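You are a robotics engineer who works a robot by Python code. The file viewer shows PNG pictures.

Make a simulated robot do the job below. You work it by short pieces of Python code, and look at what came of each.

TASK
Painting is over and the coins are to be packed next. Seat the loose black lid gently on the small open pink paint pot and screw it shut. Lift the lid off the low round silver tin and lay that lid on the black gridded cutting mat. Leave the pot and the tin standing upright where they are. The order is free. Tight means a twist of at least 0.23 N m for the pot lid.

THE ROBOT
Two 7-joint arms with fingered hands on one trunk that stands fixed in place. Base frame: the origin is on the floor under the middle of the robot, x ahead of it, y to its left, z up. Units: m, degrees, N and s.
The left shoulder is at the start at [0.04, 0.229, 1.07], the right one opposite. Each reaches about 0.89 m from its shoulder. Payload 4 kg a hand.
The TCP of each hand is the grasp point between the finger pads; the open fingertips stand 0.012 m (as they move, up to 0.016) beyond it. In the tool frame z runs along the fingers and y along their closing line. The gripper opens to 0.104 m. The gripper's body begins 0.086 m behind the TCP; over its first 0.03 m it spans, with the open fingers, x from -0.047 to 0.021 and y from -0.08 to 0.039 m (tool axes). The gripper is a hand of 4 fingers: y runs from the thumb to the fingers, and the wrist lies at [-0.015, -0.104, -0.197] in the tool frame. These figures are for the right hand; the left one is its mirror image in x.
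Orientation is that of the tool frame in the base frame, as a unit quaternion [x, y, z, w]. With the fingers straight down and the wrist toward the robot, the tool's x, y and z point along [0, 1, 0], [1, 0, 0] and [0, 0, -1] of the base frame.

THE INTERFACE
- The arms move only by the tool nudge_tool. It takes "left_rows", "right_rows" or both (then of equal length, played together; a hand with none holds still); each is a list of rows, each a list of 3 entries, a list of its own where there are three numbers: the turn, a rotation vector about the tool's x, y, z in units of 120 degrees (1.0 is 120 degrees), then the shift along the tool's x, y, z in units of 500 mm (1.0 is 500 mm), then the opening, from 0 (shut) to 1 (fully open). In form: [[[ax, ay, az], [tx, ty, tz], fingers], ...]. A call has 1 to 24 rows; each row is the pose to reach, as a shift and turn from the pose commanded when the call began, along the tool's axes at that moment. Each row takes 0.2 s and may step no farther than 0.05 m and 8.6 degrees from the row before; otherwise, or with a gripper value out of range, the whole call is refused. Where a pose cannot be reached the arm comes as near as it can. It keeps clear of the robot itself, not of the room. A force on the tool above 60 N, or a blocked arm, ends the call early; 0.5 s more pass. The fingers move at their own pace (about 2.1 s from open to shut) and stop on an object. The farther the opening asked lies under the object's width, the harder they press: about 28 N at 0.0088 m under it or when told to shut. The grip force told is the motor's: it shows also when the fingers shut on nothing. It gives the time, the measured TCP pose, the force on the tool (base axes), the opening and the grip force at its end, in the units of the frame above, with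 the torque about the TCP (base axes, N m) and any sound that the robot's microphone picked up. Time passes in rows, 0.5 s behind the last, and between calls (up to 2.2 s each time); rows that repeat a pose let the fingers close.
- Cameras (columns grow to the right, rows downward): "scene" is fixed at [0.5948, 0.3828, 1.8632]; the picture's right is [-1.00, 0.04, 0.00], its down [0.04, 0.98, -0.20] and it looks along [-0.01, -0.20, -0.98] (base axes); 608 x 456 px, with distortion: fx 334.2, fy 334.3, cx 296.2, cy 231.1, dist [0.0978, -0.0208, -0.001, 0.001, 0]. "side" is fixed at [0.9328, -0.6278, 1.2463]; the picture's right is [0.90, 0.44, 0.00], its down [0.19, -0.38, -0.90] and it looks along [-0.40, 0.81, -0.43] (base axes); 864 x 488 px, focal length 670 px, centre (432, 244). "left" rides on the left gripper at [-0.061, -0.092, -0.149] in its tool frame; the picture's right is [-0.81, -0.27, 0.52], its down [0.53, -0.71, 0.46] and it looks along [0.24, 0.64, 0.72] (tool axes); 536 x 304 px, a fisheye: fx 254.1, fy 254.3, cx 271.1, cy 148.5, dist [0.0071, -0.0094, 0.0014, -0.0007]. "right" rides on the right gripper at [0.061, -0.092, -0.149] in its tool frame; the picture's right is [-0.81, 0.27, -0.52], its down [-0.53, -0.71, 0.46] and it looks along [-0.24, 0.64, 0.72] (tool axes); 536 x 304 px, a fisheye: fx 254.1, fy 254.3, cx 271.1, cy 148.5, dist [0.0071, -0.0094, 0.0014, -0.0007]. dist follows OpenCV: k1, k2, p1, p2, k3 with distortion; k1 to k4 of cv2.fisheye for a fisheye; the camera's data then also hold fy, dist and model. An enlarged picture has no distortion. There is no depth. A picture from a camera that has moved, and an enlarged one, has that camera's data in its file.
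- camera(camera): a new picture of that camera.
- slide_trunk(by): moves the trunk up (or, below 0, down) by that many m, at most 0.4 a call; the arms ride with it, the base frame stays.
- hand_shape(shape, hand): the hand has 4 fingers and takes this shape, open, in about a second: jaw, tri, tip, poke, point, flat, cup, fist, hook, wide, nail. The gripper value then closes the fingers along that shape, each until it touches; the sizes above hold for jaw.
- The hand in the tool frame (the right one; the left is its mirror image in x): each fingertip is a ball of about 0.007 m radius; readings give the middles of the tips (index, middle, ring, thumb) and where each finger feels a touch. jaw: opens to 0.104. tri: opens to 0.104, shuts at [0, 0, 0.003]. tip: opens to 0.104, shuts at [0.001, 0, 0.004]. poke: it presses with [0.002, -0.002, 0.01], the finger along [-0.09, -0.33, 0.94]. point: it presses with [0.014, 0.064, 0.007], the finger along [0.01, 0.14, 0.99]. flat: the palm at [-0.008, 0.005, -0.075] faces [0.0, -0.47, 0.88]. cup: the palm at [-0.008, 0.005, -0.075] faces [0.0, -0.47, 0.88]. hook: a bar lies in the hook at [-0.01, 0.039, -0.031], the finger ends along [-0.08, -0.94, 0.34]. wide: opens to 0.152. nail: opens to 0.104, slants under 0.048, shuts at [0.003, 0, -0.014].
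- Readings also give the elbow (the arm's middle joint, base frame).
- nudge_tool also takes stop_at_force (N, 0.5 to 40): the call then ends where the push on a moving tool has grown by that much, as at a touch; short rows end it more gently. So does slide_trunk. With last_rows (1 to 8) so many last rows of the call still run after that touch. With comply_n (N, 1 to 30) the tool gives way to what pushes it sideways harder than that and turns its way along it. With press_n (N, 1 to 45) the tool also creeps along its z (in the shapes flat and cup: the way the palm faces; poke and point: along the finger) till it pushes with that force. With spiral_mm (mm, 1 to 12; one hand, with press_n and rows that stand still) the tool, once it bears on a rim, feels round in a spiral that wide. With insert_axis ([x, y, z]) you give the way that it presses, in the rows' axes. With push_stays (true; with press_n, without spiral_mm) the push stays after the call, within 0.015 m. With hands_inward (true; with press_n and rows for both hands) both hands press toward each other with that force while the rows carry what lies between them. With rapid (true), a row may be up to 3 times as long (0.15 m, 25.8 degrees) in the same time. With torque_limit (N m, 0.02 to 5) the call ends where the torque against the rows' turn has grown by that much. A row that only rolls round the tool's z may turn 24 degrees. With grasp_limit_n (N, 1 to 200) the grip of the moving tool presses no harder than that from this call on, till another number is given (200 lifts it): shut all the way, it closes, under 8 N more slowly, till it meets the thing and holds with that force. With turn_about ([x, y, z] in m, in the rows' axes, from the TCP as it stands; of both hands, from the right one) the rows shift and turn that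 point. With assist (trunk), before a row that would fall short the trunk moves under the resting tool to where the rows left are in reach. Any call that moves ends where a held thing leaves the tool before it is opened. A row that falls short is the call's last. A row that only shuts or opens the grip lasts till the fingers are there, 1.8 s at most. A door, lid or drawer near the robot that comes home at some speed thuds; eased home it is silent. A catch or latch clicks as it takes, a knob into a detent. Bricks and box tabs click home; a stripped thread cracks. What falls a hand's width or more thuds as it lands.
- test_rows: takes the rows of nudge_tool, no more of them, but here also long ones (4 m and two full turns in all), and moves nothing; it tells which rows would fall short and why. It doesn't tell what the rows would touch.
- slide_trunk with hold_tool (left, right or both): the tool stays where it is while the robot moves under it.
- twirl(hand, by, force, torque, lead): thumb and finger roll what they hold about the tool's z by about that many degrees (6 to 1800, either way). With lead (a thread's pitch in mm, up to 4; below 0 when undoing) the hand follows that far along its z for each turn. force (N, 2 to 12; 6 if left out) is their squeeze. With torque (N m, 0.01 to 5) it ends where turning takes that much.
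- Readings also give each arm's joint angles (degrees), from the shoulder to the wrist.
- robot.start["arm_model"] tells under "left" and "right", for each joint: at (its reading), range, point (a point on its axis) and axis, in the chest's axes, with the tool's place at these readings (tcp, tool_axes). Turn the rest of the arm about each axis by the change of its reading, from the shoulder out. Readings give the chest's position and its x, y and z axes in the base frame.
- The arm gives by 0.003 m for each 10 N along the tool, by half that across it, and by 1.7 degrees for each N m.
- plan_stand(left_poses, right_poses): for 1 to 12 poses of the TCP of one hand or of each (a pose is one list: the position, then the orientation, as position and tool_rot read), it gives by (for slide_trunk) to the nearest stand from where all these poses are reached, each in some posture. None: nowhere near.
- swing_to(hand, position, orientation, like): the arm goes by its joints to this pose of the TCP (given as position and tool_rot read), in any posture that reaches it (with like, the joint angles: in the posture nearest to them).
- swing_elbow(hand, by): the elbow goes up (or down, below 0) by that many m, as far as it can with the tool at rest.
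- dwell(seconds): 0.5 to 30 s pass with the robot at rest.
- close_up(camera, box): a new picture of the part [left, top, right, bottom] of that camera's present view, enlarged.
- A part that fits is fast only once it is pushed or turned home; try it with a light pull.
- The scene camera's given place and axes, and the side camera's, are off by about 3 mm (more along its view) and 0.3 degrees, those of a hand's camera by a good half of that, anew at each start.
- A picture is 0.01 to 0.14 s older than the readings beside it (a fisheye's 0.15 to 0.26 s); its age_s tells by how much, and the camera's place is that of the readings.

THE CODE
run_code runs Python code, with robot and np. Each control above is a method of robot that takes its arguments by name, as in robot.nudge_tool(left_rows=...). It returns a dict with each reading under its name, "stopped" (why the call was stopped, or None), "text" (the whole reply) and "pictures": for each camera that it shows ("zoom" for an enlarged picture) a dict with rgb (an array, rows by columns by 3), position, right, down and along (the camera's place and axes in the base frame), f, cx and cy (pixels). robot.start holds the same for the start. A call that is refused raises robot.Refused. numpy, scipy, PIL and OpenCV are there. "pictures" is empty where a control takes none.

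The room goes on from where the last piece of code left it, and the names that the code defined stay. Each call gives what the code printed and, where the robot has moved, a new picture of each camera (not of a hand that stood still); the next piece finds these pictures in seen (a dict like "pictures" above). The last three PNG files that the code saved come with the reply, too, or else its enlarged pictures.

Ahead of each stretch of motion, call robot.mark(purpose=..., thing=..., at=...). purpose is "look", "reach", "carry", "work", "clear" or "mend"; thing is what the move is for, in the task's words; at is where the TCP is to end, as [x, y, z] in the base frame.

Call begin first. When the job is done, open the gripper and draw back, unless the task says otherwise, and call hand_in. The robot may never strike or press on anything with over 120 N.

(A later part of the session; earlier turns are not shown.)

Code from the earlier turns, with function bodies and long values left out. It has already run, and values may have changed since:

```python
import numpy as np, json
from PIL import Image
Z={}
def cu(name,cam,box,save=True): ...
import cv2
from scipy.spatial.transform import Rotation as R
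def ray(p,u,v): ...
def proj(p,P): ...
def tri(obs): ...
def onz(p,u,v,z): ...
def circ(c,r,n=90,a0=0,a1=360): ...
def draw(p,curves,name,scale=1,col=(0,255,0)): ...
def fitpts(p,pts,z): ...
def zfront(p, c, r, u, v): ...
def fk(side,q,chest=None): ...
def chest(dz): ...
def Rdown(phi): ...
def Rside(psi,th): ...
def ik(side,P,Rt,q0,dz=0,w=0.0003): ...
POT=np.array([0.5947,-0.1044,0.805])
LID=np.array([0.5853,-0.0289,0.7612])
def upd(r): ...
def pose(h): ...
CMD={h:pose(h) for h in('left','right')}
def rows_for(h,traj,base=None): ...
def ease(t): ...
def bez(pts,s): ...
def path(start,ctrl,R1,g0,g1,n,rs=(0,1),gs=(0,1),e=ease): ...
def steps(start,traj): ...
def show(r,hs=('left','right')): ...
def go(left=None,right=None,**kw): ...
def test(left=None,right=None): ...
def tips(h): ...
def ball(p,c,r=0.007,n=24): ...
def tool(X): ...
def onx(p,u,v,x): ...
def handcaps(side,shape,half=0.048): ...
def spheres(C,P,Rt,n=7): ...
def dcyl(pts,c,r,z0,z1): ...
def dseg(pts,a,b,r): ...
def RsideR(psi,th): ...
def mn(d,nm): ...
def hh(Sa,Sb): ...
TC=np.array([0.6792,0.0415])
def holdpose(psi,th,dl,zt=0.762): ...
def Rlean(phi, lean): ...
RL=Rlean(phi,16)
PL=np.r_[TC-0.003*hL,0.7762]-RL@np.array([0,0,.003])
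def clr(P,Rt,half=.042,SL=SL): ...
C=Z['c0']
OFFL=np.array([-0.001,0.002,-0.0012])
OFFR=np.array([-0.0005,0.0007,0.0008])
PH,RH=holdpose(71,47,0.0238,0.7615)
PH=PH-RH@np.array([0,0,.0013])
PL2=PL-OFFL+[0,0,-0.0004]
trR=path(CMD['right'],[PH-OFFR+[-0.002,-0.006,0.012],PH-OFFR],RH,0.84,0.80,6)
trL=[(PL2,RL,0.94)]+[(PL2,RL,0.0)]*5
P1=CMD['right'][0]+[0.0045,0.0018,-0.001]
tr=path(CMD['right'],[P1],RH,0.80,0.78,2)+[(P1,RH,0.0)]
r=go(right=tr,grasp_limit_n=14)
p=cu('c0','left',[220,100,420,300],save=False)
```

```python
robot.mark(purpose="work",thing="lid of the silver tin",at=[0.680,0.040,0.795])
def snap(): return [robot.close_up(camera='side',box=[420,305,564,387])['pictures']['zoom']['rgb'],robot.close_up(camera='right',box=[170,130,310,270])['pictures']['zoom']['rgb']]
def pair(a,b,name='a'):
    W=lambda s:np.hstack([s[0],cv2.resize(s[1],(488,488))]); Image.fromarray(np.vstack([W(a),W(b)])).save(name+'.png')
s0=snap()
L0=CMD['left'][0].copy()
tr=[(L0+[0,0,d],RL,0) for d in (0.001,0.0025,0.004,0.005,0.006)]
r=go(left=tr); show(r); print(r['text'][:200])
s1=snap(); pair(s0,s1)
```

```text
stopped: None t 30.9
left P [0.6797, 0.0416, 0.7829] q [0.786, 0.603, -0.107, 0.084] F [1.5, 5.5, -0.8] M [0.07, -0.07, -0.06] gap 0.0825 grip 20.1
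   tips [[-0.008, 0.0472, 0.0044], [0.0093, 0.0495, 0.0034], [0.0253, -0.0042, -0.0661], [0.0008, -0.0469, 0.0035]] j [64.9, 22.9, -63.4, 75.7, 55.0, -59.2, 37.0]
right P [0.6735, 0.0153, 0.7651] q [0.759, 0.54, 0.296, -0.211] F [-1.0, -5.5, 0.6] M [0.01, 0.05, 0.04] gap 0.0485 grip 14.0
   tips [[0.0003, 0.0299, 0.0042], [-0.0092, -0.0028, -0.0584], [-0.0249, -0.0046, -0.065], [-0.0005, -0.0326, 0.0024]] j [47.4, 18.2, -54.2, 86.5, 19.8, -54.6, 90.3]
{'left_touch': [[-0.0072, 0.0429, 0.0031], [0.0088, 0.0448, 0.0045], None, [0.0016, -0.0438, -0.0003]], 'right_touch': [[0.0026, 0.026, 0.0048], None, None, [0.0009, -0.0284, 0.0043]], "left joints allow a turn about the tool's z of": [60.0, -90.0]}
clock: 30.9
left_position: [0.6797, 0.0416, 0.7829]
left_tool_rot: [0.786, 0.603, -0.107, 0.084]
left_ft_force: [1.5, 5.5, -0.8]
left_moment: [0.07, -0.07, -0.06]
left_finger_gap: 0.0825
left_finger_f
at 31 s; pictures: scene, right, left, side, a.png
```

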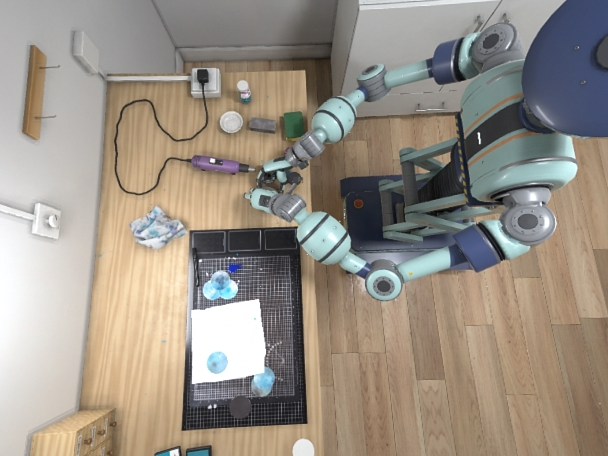

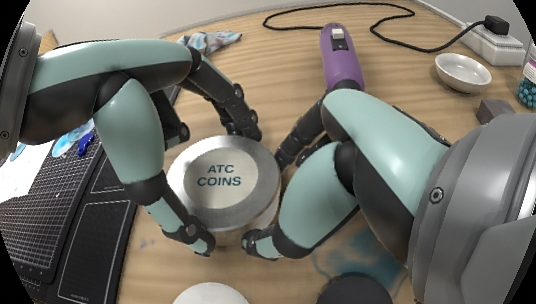

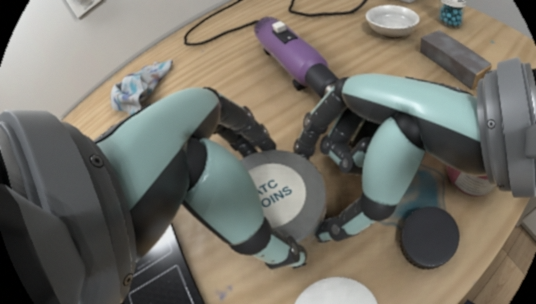

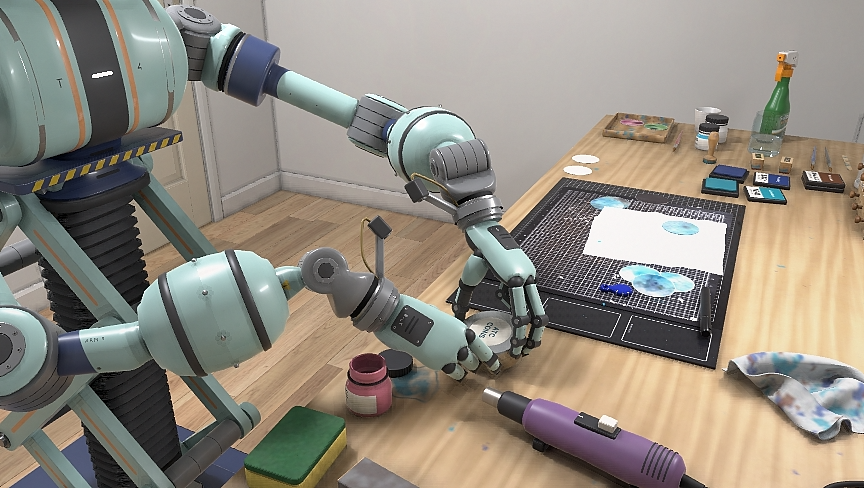

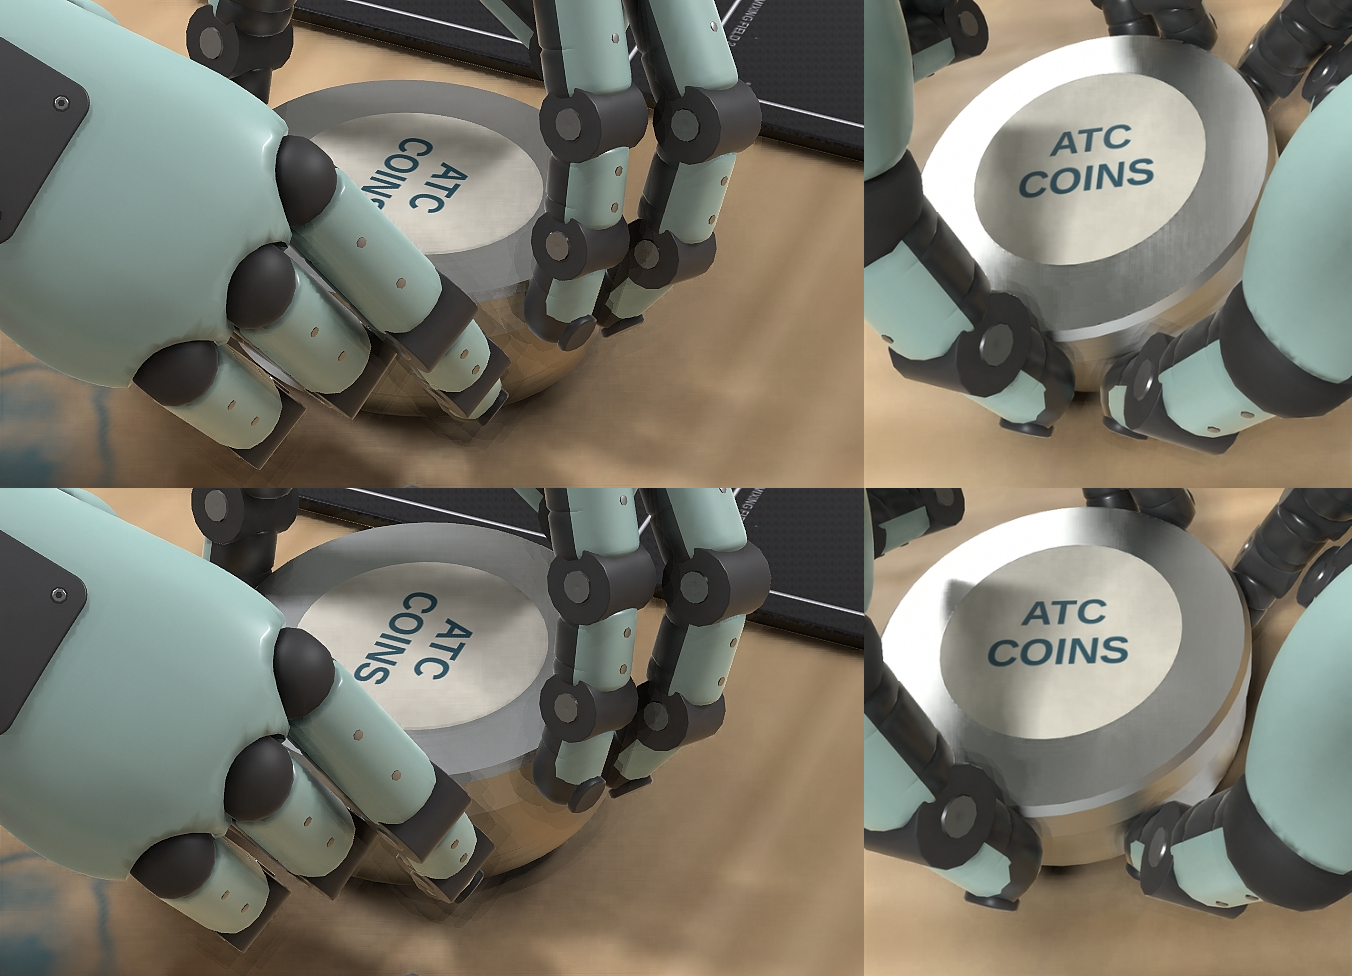

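```python
def handcaps2(side,half):
    C=handcaps(side,'tri',half)
    for k,(a,b,r) in list(C.items()):
        if k[0] in 'imr': C[k]=(a,b,{'1':.0088,'2':.0078,'3':.0072}[k[1]])
    return C
def cand(psi,th,dl,phi,lean,dL,TC=np.array([0.681,0.0425]),zR=0.7637,zL=0.7752,hR=.047,hLf=.048):
    Rt=RsideR(psi,th); h=np.array([np.cos(np.radians(psi)),np.sin(np.radians(psi))]); P=np.r_[TC-dl*h,zR]-Rt@np.array([0,0,.0035])
    R2=Rlean(phi,lean); h2=np.array([np.cos(np.radians(phi-90)),np.sin(np.radians(phi-90))]); P2=np.r_[TC+dL*h2,zL]-R2@np.array([0,0,.0035])
    S=spheres(handcaps2('right',hR),P,Rt); S2=spheres(handcaps2('left',hLf),P2,R2); pts,rs,nm=S
    m=np.array([n[0] in 'rp' for n in nm])
    D=np.linalg.norm(S[0][:,None]-S2[0][None],axis=2)-S[1][:,None]-S2[1][None]
    f=lambda a,b:round(D[np.ix_([n.startswith(a) for n in S[2]],[n.startswith(b) for n in S2[2]])].min()*1000,1)
    s='i-i %s t-t %s cam %s all %s | pot %s | gun %s | tin %s'%(f('i','i'),f('t','t'),f('cam','cam'),hh(S,S2),mn(dcyl(pts,POT,.0225,.75,.805)-rs,nm),mn(dseg(pts,[.728,-.061,.7765],[.745,-.064,.7765],.009)-rs,nm),mn((dcyl(pts,TC,.0425,.75,.795)-rs)[m],nm[m]))
    return (P,Rt),(P2,R2),s
for th in (52,56,60):
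  for lean in (20,24):
    for psi,phi in ((68,168),(68,172),(68,176)):
        print(th,lean,psi,phi,cand(psi,th,.012,phi,lean,.006)[2])
robot.mark(purpose="mend",thing="silver tin (it tilted in the pinch)",at=[0.680,0.040,0.779])
PRh=CMD['right'][0].copy()
trL=[(L0+[0,0,d],RL,0) for d in (0.004,0.002,0.0005,0.0)]
trR=[(PRh,RH,0.84)]*4
r=go(left=trL,right=trR); show(r)
s2=snap(); pair(s0,s2)
```

```text
52 20 68 168 i-i 0.1 t-t -0.4 cam 8.8 all t3-t3 -0.4 | pot p2 35.0 | gun m1 32.1 | tin r2 9.8
52 20 68 172 i-i 2.8 t-t -3.2 cam 2.8 all t3-t3 -3.2 | pot p2 35.0 | gun m1 32.1 | tin r2 9.8
52 20 68 176 i-i 5.7 t-t -6.1 cam -2.7 all t3-t3 -6.1 | pot p2 35.0 | gun m1 32.1 | tin r2 9.8
52 24 68 168 i-i 0.7 t-t -0.3 cam 19.9 all t3-t3 -0.3 | pot p2 35.0 | gun m1 32.1 | tin r2 9.8
52 24 68 172 i-i 3.3 t-t -3.1 cam 13.4 all t3-t3 -3.1 | pot p2 35.0 | gun m1 32.1 | tin r2 9.8
52 24 68 176 i-i 6.2 t-t -6.0 cam 7.1 all t3-t3 -6.0 | pot p2 35.0 | gun m1 32.1 | tin r2 9.8
56 20 68 168 i-i 0.0 t-t -0.7 cam -3.0 all cam-cam -3.0 | pot p2 42.7 | gun m1 34.0 | tin r2 8.4
56 20 68 172 i-i 2.8 t-t -3.8 cam -8.7 all cam-cam -8.7 | pot p2 42.7 | gun m1 34.0 | tin r2 8.4
56 20 68 176 i-i 5.6 t-t -6.6 cam -13.8 all cam-cam -13.8 | pot p2 42.7 | gun m1 34.0 | tin r2 8.4
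56 24 68 168 i-i 0.5 t-t -0.6 cam 7.9 all t3-t3 -0.6 | pot p2 42.7 | gun m1 34.0 | tin r2 8.4
56 24 68 172 i-i 3.3 t-t -3.7 cam 1.5 all t3-t3 -3.7 | pot p2 42.7 | gun m1 34.0 | tin r2 8.4
56 24 68 176 i-i 6.1 t-t -6.6 cam -4.7 all t3-t3 -6.6 | pot p2 42.7 | gun m1 34.0 | tin r2 8.4
60 20 68 168 i-i -0.2 t-t -1.3 cam -14.3 all cam-cam -14.3 | pot p2 50.6 | gun m1 36.1 | tin r2 6.8
60 20 68 172 i-i 2.6 t-t -4.4 cam -19.3 all cam-cam -19.3 | pot p2 50.6 | gun m1 36.1 | tin r2 6.8
60 20 68 176 i-i 5.5 t-t -7.4 cam -22.7 all cam-cam -22.7 | pot p2 50.6 | gun m1 36.1 | tin r2 6.8
60 24 68 168 i-i 0.3 t-t -1.2 cam -3.9 all cam-cam -3.9 | pot p2 50.6 | gun m1 36.1 | tin r2 6.8
60 24 68 172 i-i 3.1 t-t -4.3 cam -10.1 all cam-cam -10.1 | pot p2 50.6 | gun m1 36.1 | tin r2 6.8
60 24 68 176 i-i 6.0 t-t -7.3 cam -15.8 all cam-cam -15.8 | pot p2 50.6 | gun m1 36.1 | tin r2 6.8
stopped: None t 32.2
left P [0.6796, 0.0366, 0.779] q [0.786, 0.603, -0.109, 0.085] F [0.3, 0.4, 1.1] M [-0.04, -0.04, 0.0] gap 0.083 grip 19.4
   tips [[-0.008, 0.0472, 0.0044], [0.0081, 0.049, 0.0039], [0.0253, -0.0042, -0.0661], [-0.0016, -0.0477, 0.0038]] j [64.4, 22.6, -63.5, 75.3, 54.8, -58.5, 37.0]
right P [0.6743, 0.0187, 0.7634] q [0.758, 0.541, 0.298, -0.211] F [0.6, -0.1, 0.1] M [0.02, -0.01, 0.0] gap 0.0834 grip 0.1
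   tips [[0.0006, 0.0511, 0.0035], [-0.0087, -0.0029, -0.051], [-0.0249, -0.0054, -0.0584], [0.0002, -0.0522, 0.0023]] j [47.4, 17.9, -54.3, 86.4, 19.6, -54.5, 90.4]
{'left_touch': [[-0.0071, 0.0433, 0.0032], [0.0076, 0.0433, 0.0041], None, [-0.0005, -0.0435, 0.0006]], "left joints allow a turn about the tool's z of": [60.0, -90.0], "right joints allow a turn about the tool's z of": [100.0, -110.0]}
at 32 s; pictures: scene, right, left, side, a.png
```

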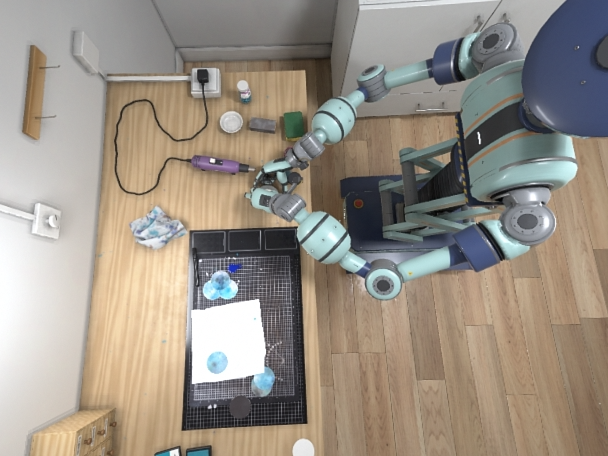

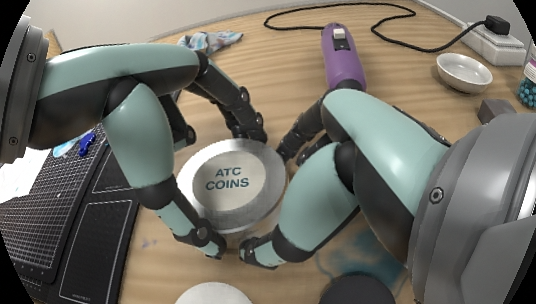

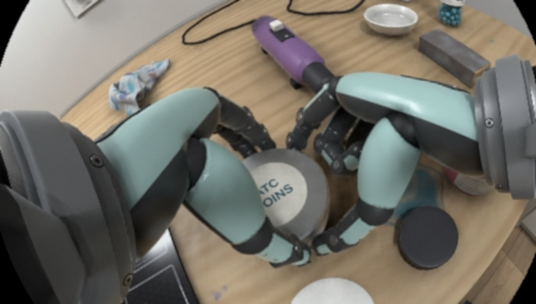

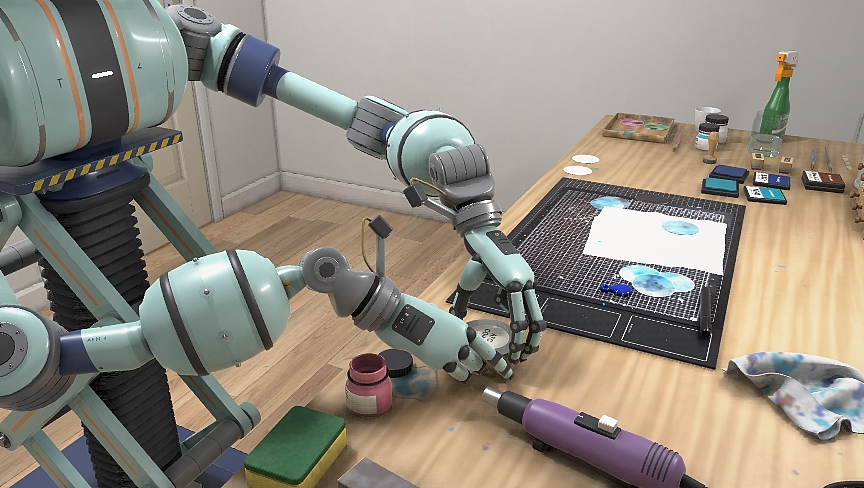

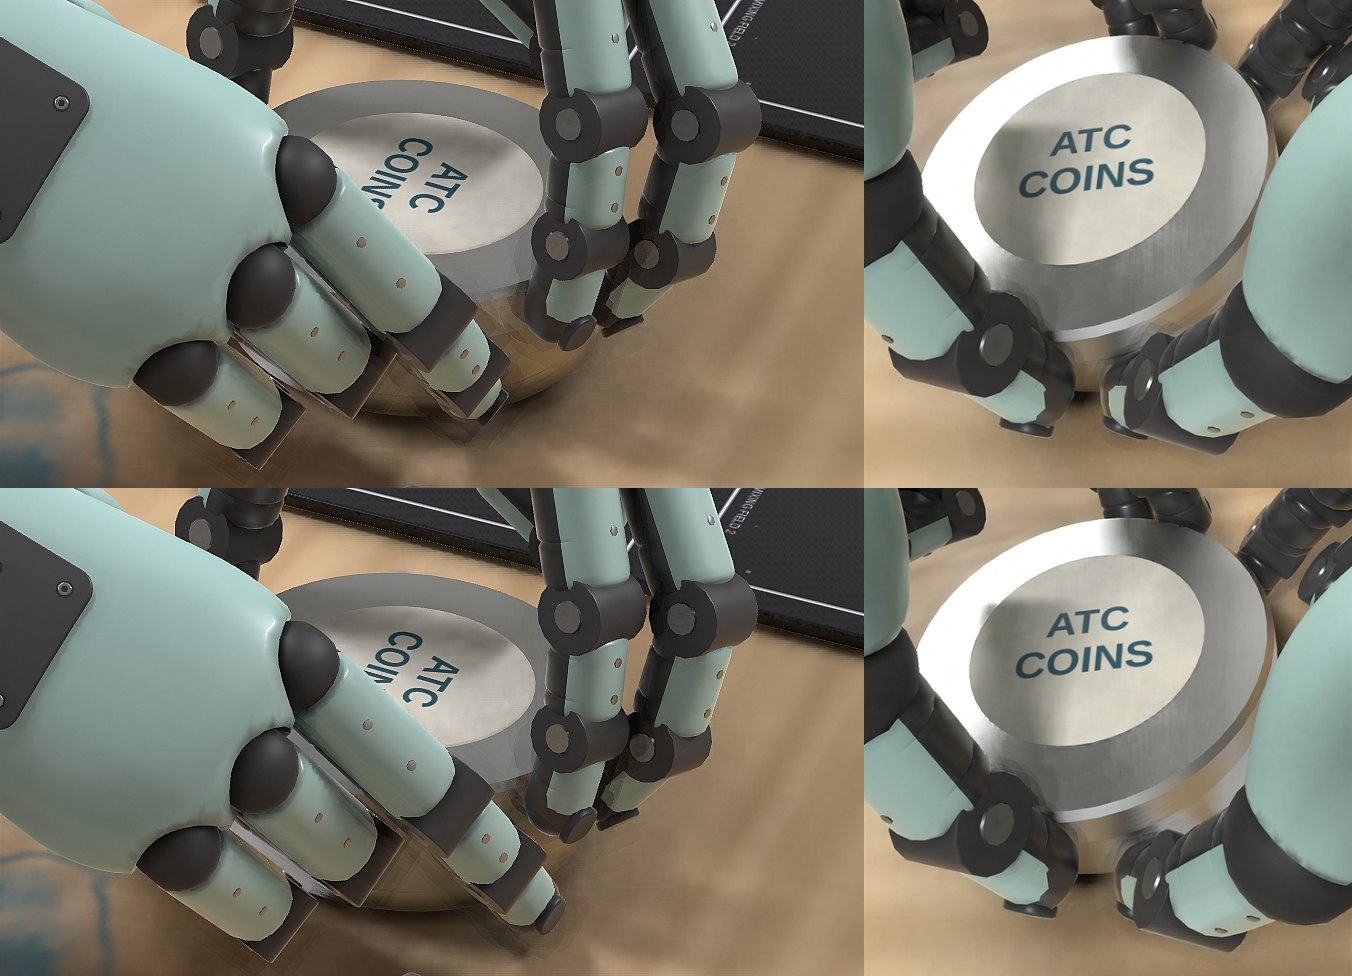

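```python
def rx(a): return R.from_rotvec([np.radians(a),0,0]).as_matrix()
TC=np.array([0.6808,0.0412])
def cand2(psi,th,dl,phi,lean,dL,pr=2.0,pl=-0.6,zR=0.7625,zL=0.7748,hR=.047,hLf=.048,lift=0):
    Rt=RsideR(psi,th)@rx(-pr); h=np.array([np.cos(np.radians(psi)),np.sin(np.radians(psi))]); P=np.r_[TC-dl*h,zR]-Rt@np.array([0,0,.0035])
    R2=Rlean(phi,lean)@rx(-pl); h2=np.array([np.cos(np.radians(phi-90)),np.sin(np.radians(phi-90))]); P2=np.r_[TC+dL*h2,zL+lift]-R2@np.array([0,0,.0035])
    CR,CL=handcaps2('right',hR),handcaps2('left',hLf)
    S=spheres(CR,P,Rt); S2=spheres(CL,P2,R2); pts,rs,nm=S
    m=np.array([n[0] in 'rp' for n in nm])
    D=np.linalg.norm(S[0][:,None]-S2[0][None],axis=2)-S[1][:,None]-S2[1][None]
    f=lambda a,b:round(D[np.ix_([n.startswith(a) for n in S[2]],[n.startswith(b) for n in S2[2]])].min()*1000,1)
    s='i-i %s t-t %s cam %s all %s | pot %s | gun %s | tin %s'%(f('i','i'),f('t','t'),f('cam','cam'),hh(S,S2),mn(dcyl(pts,POT,.0225,.75,.805)-rs,nm),mn(dseg(pts,[.728,-.061,.7765],[.745,-.064,.7765],.009)-rs,nm),mn((dcyl(pts,TC,.0425,.75,.795)-rs)[m],nm[m]))
    s+=' Rz '+str([round(float((P+Rt@CR[k][1])[2]),4) for k in('i3','m3','t3')])+' Lz '+str([round(float((P2+R2@CL[k][1])[2]),4) for k in('i3','m3','t3')])
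    return (P,Rt),(P2,R2),s
for phi in (168,170,172):
    for dl,dL in ((.011,.009),(.012,.009)):
        for lift in (0,.012):
            print(phi,dl,dL,lift,cand2(68,50,dl,phi,20,dL,pr=-2.2,pl=0,zR=.7625,zL=.7745,lift=lift)[2])
```

```text
168 0.011 0.009 0 i-i 1.9 t-t 2.0 cam 18.3 all i3-i3 1.9 | pot p2 30.3 | gun m1 29.7 | tin r2 9.3 Rz [0.7673, 0.755, 0.765] Lz [0.778, 0.771, 0.7759]
168 0.011 0.009 0.012 i-i 9.5 t-t 8.7 cam 23.1 all t3-t3 8.7 | pot p2 30.3 | gun m1 29.7 | tin r2 9.3 Rz [0.7673, 0.755, 0.765] Lz [0.79, 0.783, 0.7879]
168 0.012 0.009 0 i-i 2.7 t-t 2.8 cam 19.2 all i3-i3 2.7 | pot p2 29.5 | gun m1 29.0 | tin r2 10.3 Rz [0.7673, 0.755, 0.765] Lz [0.778, 0.771, 0.7759]
168 0.012 0.009 0.012 i-i 10.3 t-t 9.5 cam 24.0 all t3-t3 9.5 | pot p2 29.5 | gun m1 29.0 | tin r2 10.3 Rz [0.7673, 0.755, 0.765] Lz [0.79, 0.783, 0.7879]
170 0.011 0.009 0 i-i 3.2 t-t 0.6 cam 15.1 all t3-t3 0.6 | pot p2 30.3 | gun m1 29.7 | tin r2 9.3 Rz [0.7673, 0.755, 0.765] Lz [0.778, 0.771, 0.7759]
170 0.011 0.009 0.012 i-i 10.8 t-t 7.2 cam 20.2 all t2-t3 7.2 | pot p2 30.3 | gun m1 29.7 | tin r2 9.3 Rz [0.7673, 0.755, 0.765] Lz [0.79, 0.783, 0.7879]
170 0.012 0.009 0 i-i 4.0 t-t 1.4 cam 16.0 all t3-t3 1.4 | pot p2 29.5 | gun m1 29.0 | tin r2 10.3 Rz [0.7673, 0.755, 0.765] Lz [0.778, 0.771, 0.7759]
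170 0.012 0.009 0.012 i-i 11.6 t-t 8.1 cam 21.0 all t3-t3 8.1 | pot p2 29.5 | gun m1 29.0 | tin r2 10.3 Rz [0.7673, 0.755, 0.765] Lz [0.79, 0.783, 0.7879]
172 0.011 0.009 0 i-i 4.5 t-t -0.9 cam 11.9 all t3-t3 -0.9 | pot p2 30.3 | gun m1 29.7 | tin r2 9.3 Rz [0.7673, 0.755, 0.765] Lz [0.778, 0.771, 0.7759]
172 0.011 0.009 0.012 i-i 12.1 t-t 5.6 cam 17.3 all t2-t3 5.6 | pot p2 30.3 | gun m1 29.7 | tin r2 9.3 Rz [0.7673, 0.755, 0.765] Lz [0.79, 0.783, 0.7879]
172 0.012 0.009 0 i-i 5.4 t-t -0.0 cam 12.8 all t3-t3 -0.0 | pot p2 29.5 | gun m1 29.0 | tin r2 10.3 Rz [0.7673, 0.755, 0.765] Lz [0.778, 0.771, 0.7759]
172 0.012 0.009 0.012 i-i 12.8 t-t 6.5 cam 18.1 all t2-t3 6.5 | pot p2 29.5 | gun m1 29.0 | tin r2 10.3 Rz [0.7673, 0.755, 0.765] Lz [0.79, 0.783, 0.7879]
at 32 s; pictures: none, as the robot has not moved
```

```python
for phi in (169,171,173):
    print(phi,cand2(68,50,.0115,phi,20,.0085,pr=2.2,pl=0,zR=.7627,zL=.7742)[2])
(PH,RH),(PL,RL2),s=cand2(68,50,.0115,171,20,.0085,pr=2.2,pl=0,zR=.7627,zL=.7742); print(PH,PL,s)
PRE=PH-0.035*RH[:,2]+[0,0,0.012]; print(PRE)
SLo=spheres(handcaps2('left',.054),PL,RL2)
for t in np.linspace(0,1,6):
    P=bez([PRE,PH-0.012*RH[:,2]+[0,0,.004],PH],t); S=spheres(handcaps2('right',.056),P,RH); pts,rs,nm=S
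    print(np.round(P,3),hh(S,SLo),'tin',mn(dcyl(pts,TC,.0425,.75,.779)-rs,nm),'gun',mn(dseg(pts,[.728,-.061,.7765],[.745,-.064,.7765],.009)-rs,nm),'lid',mn(dcyl(pts,LID,.023,.75,.7615)-rs,nm))
test(left=[(PL,RL2,.94)]*3+[(PL+[0,0,.012],RL2,.94)],right=[(PRE,RH,1),(PH,RH,1),(PH,RH,1),(PH,RH,1)])
```

```text
169 i-i 2.8 t-t 0.6 cam 14.5 all t3-t3 0.6 | pot p2 30.2 | gun m1 30.9 | tin r2 9.8 Rz [0.7702, 0.7579, 0.7625] Lz [0.7777, 0.7707, 0.7756]
171 i-i 4.3 t-t -0.8 cam 11.6 all t3-t3 -0.8 | pot p2 30.2 | gun m1 30.9 | tin r2 9.8 Rz [0.7702, 0.7579, 0.7625] Lz [0.7777, 0.7707, 0.7756]
173 i-i 5.8 t-t -2.3 cam 8.9 all t3-t3 -2.3 | pot p2 30.2 | gun m1 30.9 | tin r2 9.8 Rz [0.7702, 0.7579, 0.7625] Lz [0.7777, 0.7707, 0.7756]
[0.6755253  0.02850332 0.76537918] [0.68231696 0.05077768 0.77748892] i-i 4.3 t-t -0.8 cam 11.6 all t3-t3 -0.8 | pot p2 30.2 | gun m1 30.9 | tin r2 9.8 Rz [0.7702, 0.7579, 0.7625] Lz [0.7777, 0.7707, 0.7756]
[0.66585803 0.00816262 0.80417097]
[0.666 0.008 0.804] t3-t2 18.6 tin t3 24.5 gun m3 32.1 lid t3 51.4
[0.668 0.013 0.794] t3-t3 12.0 tin t3 16.3 gun m2 29.5 lid t3 50.1
[0.67  0.018 0.786] t3-t3 4.8 tin t3 11.0 gun m2 29.1 lid t2 48.3
[0.672 0.022 0.778] t3-t3 -0.9 tin i3 8.0 gun m2 28.9 lid r2 46.8
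[0.674 0.025 0.771] t3-t3 -2.4 tin i3 6.2 gun m1 27.9 lid r3 44.7
[0.676 0.029 0.765] t3-t3 -2.0 tin i2 4.3 gun m1 28.1 lid r3 42.6
every row is in reach
left fingertips at the last pose, as now bent (base frame): [[0.727, 0.036, 0.787], [0.731, 0.052, 0.782], [0.685, 0.098, 0.842], [0.635, 0.057, 0.787]]
right fingertips at the last pose, as now bent (base frame): [[0.722, 0.011, 0.765], [0.655, -0.006, 0.799], [0.645, -0.02, 0.794], [0.626, 0.052, 0.764]]
at 32 s; pictures: scene, side
```

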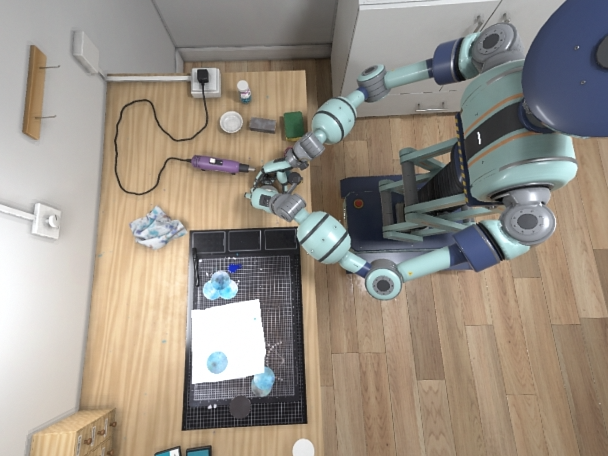

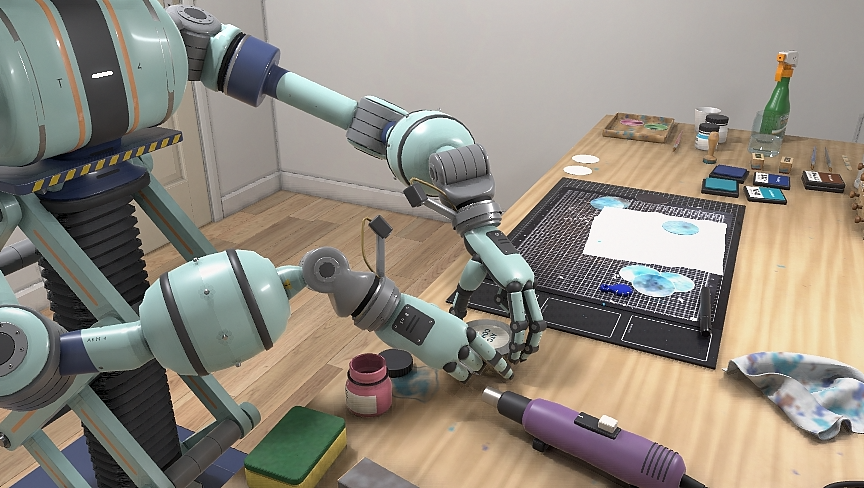

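```python
OFFL=np.array([-0.0006,0.0016,-0.0013]); OFFR=np.array([-0.0014,0.0006,0.0014])
(PH,RH2),(PL,RL2),s=cand2(68,51,.0125,168,20,.009,pr=2.2,pl=0,zR=.7628,zL=.7742); print(PH,PL,s)
PRE=np.array([0.6640,0.003,0.803])
robot.mark(purpose="mend",thing="body of the silver tin (new hold nearer its middle)",at=PH.round(4).tolist())
trR=path(CMD['right'],[PRE],RH2,0.84,1.0,7)
trL=[(CMD['left'][0],RL,0.94)]*3+path(CMD['left'],[PL-OFFL],RL2,.94,.94,4)
r=go(left=trL,right=trR)
r=upd(robot.hand_shape(shape="tri",hand="right")); show(r); print(tips('left')); print(tips('right'))
RH=RH2; RL=RL2
p=cu('a0','side',[420,305,564,387],save=False); draw(p,[ball(p,c) for c in tips('left')]+[circ([*TC,.779],.0425)],'a')
p=cu('b0','right',[130,90,330,290],save=False); draw(p,[ball(p,c) for c in tips('left')]+[circ([*TC,.779],.0425)],'b',2)
p=cu('c0','left',[220,100,420,300],save=False); draw(p,[ball(p,c) for c in tips('right')]+[circ([*TC,.779],.0425)],'c',2)
```

```text
[0.67516834 0.0276198  0.76551801] [0.68292009 0.05117424 0.77748892] i-i 3.3 t-t 2.4 cam 14.4 all t3-t3 2.4 | pot p2 31.2 | gun m1 30.7 | tin r2 10.6 Rz [0.7703, 0.7581, 0.7626] Lz [0.7777, 0.7707, 0.7756]
stopped: None t 35.9
left P [0.6835, 0.0509, 0.7782] q [0.766, 0.62, -0.135, 0.105] F [-0.5, 0.2, -0.2] M [0.0, 0.01, 0.02] gap 0.0969 grip 0.0
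   tips [[-0.0089, 0.0558, 0.0041], [0.008, 0.0555, 0.0035], [0.0248, -0.007, -0.0556], [0.0003, -0.0556, 0.0025]] j [63.0, 24.0, -61.5, 75.0, 56.4, -57.3, 38.3]
right P [0.6627, 0.004, 0.8045] q [0.784, 0.522, 0.288, -0.173] F [0.1, 1.0, -0.1] M [0.0, -0.01, -0.01] gap 0.0984 grip 0.0
   tips [[0.0071, 0.058, 0.0027], [-0.0092, 0.056, 0.0039], [-0.0257, -0.0069, -0.0554], [-0.0001, -0.0584, 0.0021]] j [50.1, 19.3, -54.4, 94.2, 17.1, -67.0, 94.2]
[[0.73601065 0.02966827 0.77697323]
 [0.73906007 0.04549485 0.77184678]
 [0.6857517  0.09345382 0.82223978]
 [0.62900176 0.0620026  0.7761086 ]]
[[ 0.71873626 -0.01227259  0.80860368]
 [ 0.71251196 -0.02251298  0.7973111 ]
 [ 0.633922   -0.04343224  0.8309437 ]
 [ 0.60962121  0.02820779  0.80109344]]
a0 (488, 864, 3) 3989.6 74.9 -363.0
b0 (536, 536, 3) 552.5 390.0 144.7
c0 (536, 536, 3) 532.3 123.5 116.4
at 36 s; pictures: scene, right, left, side, a.png, b.png, c.png
```

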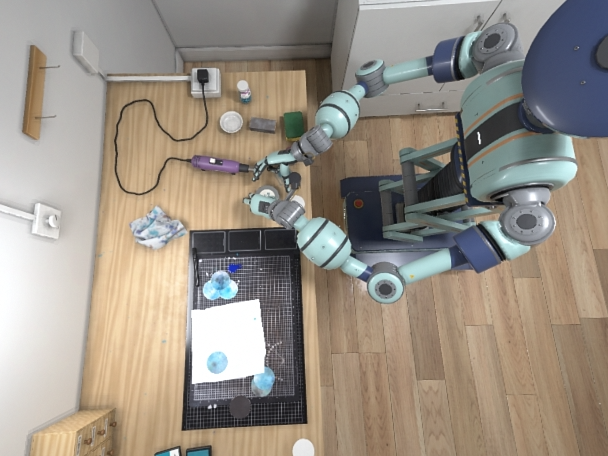

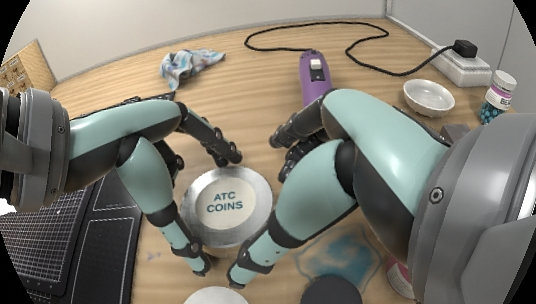

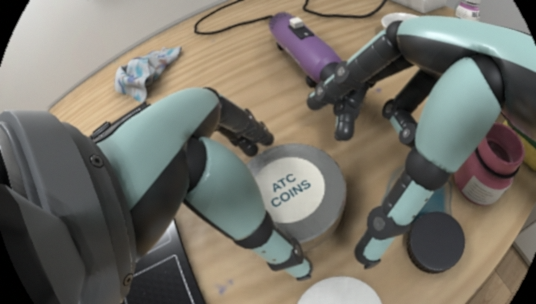

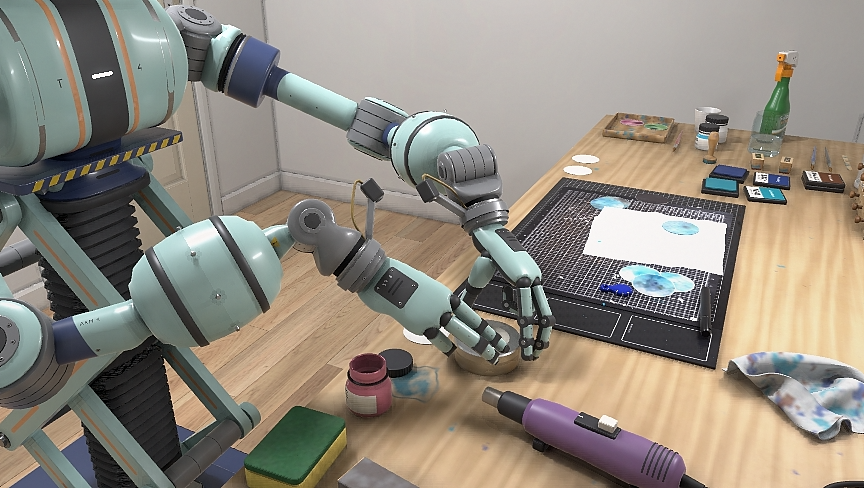

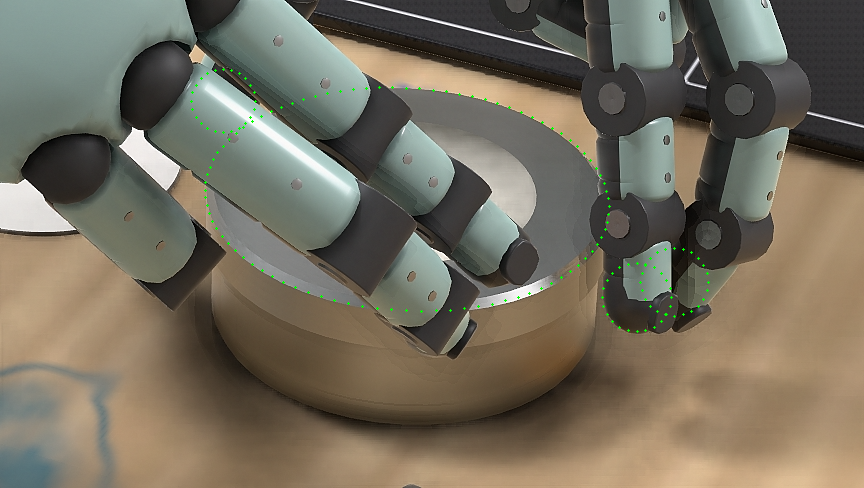

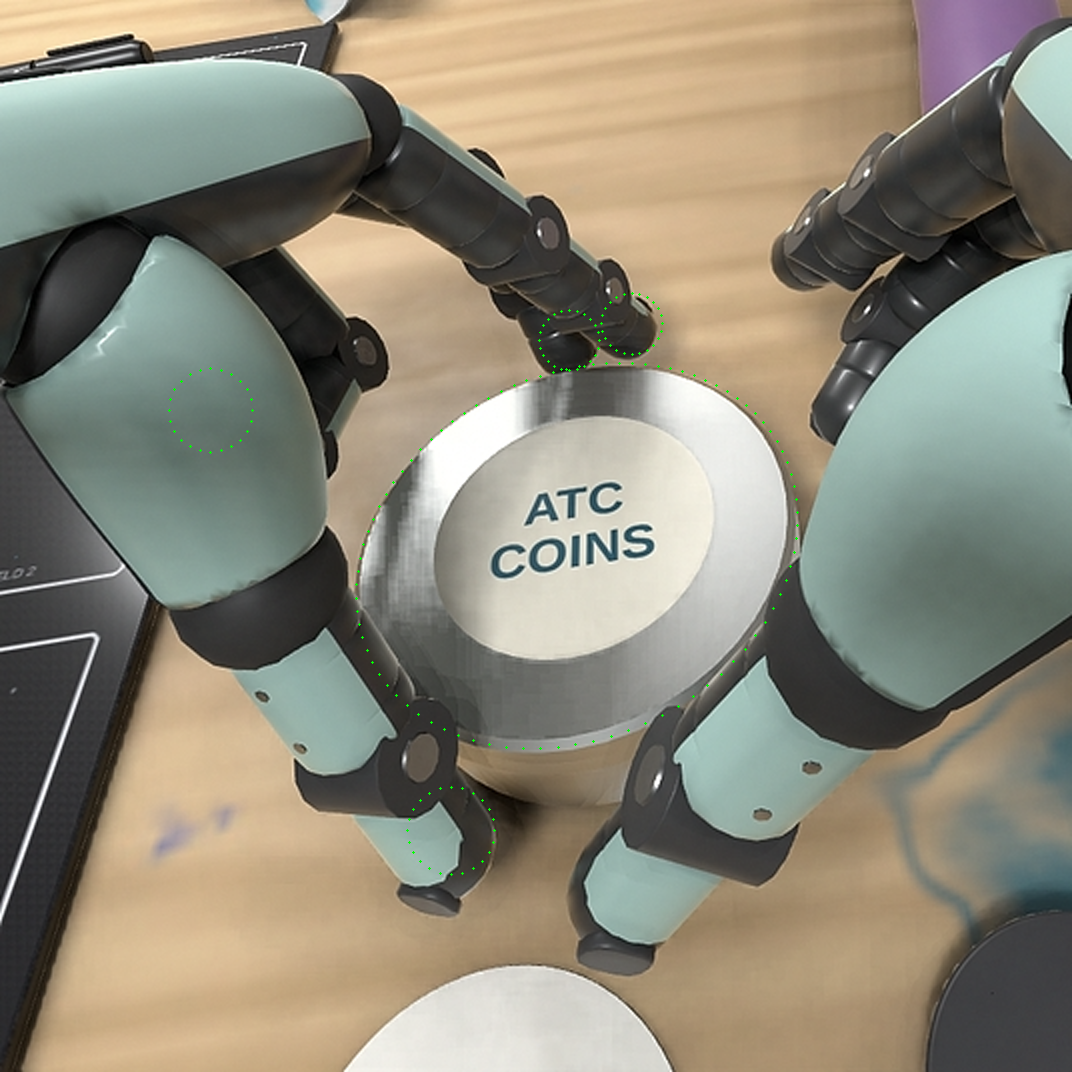

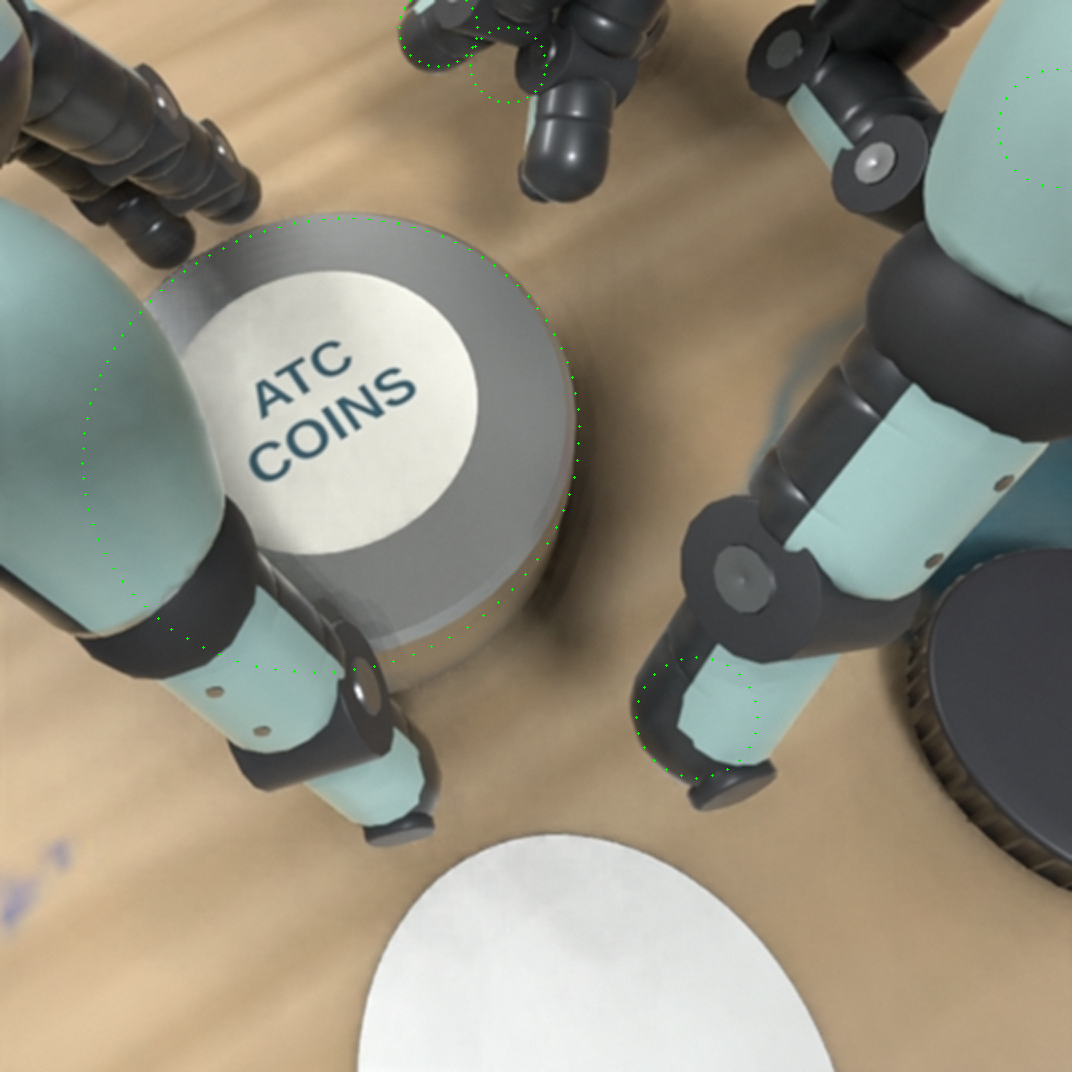

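```python
h=np.array([np.cos(np.radians(68)),np.sin(np.radians(68)),0])
Pc=PH-OFFR
trR=path(CMD['right'],[Pc-0.016*h+[0,0,0.006],Pc],RH,1.0,0.93,8)
for P,Rt,g in trR:
    S=spheres(handcaps2('right',g*.052+.006),P+OFFR,RH); pts,rs,nm=S
    print(np.round(P,3),hh(S,spheres(handcaps2('left',.048),PL,RL)),'tin',mn(dcyl(pts,TC,.0425,.75,.779)-rs,nm),'lid',mn(dcyl(pts,LID,.023,.75,.7615)-rs,nm))
trL=[(CMD['left'][0],RL,0.0)]*8
r=go(left=trL,right=trR,grasp_limit_n=22); show(r); print(tips('left')); print(tips('right'))
p=cu('a0','side',[420,305,564,387],save=False); draw(p,[ball(p,c) for c in tips('right')[[0,1]]]+[circ([*TC,.779],.0425)],'a')
p=cu('b0','right',[150,100,350,300],save=False); draw(p,[circ([*TC,.779],.0425)],'b',2)
p=cu('c0','left',[220,100,420,300],save=False); draw(p,[circ([*TC,.779],.0425)],'c',2)
```

```text
[0.664 0.004 0.801] t3-t2 27.9 tin m3 26.5 lid t3 46.3
[0.666 0.006 0.794] t3-t3 24.9 tin t3 21.6 lid t3 44.1
[0.668 0.009 0.785] t3-t3 18.9 tin i3 15.7 lid t3 42.6
[0.67  0.014 0.777] t3-t3 13.0 tin i3 10.5 lid t2 40.9
[0.673 0.018 0.77 ] t3-t3 8.6 tin i3 7.9 lid t2 41.8
[0.675 0.023 0.766] t3-t3 5.8 tin i3 5.9 lid r3 42.6
[0.676 0.026 0.765] t3-t3 3.9 tin i2 4.2 lid r3 42.8
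[0.677 0.027 0.764] t3-t3 3.0 tin i2 3.4 lid r3 43.0
stopped: None t 37.9
left P [0.6834, 0.0509, 0.7782] q [0.766, 0.62, -0.135, 0.105] F [0.5, 0.1, -0.1] M [-0.01, 0.0, 0.0] gap 0.0762 grip 21.9
   tips [[-0.0087, 0.0482, 0.0045], [0.0092, 0.0451, 0.004], [0.0254, -0.0057, -0.0632], [0.0004, -0.047, 0.0029]] j [63.0, 24.0, -61.5, 75.0, 56.4, -57.3, 38.3]
right P [0.6754, 0.0259, 0.7658] q [0.784, 0.522, 0.288, -0.172] F [0.1, 0.2, 0.3] M [-0.03, -0.05, -0.03] gap 0.0943 grip 0.1
   tips [[0.0091, 0.0552, 0.0037], [-0.0091, 0.0558, 0.0025], [-0.0257, -0.0069, -0.0554], [-0.0002, -0.0562, 0.0034]] j [48.4, 14.7, -55.6, 86.2, 12.9, -61.6, 94.6]
{'left_touch': [[-0.0095, 0.0441, 0.0036], [0.0078, 0.0406, 0.0038], None, [-0.0003, -0.042, 0.0033]], 'right_touch': [None, [-0.0132, 0.0576, 0.0119], None, None], "left joints allow a turn about the tool's z of": [60.0, -90.0], "right joints allow a turn about the tool's z of": [100.0, -130.0]}
[[0.72848781 0.03131322 0.77657893]
 [0.72898682 0.04861462 0.77103975]
 [0.68762195 0.09622794 0.82918473]
 [0.63729965 0.06016201 0.77564208]]
[[ 0.72970243  0.01271938  0.77038882]
 [ 0.7246685  -0.00130055  0.75984647]
 [ 0.64656705 -0.02147414  0.79228796]
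 [ 0.62468293  0.04993224  0.76129774]]
a0 (488, 864, 3) 3989.6 74.9 -363.0
b0 (536, 536, 3) 556.9 331.6 118.5
c0 (536, 536, 3) 532.3 123.5 116.4
at 38 s; pictures: scene, right, left, side, a.png, b.png, c.png
```

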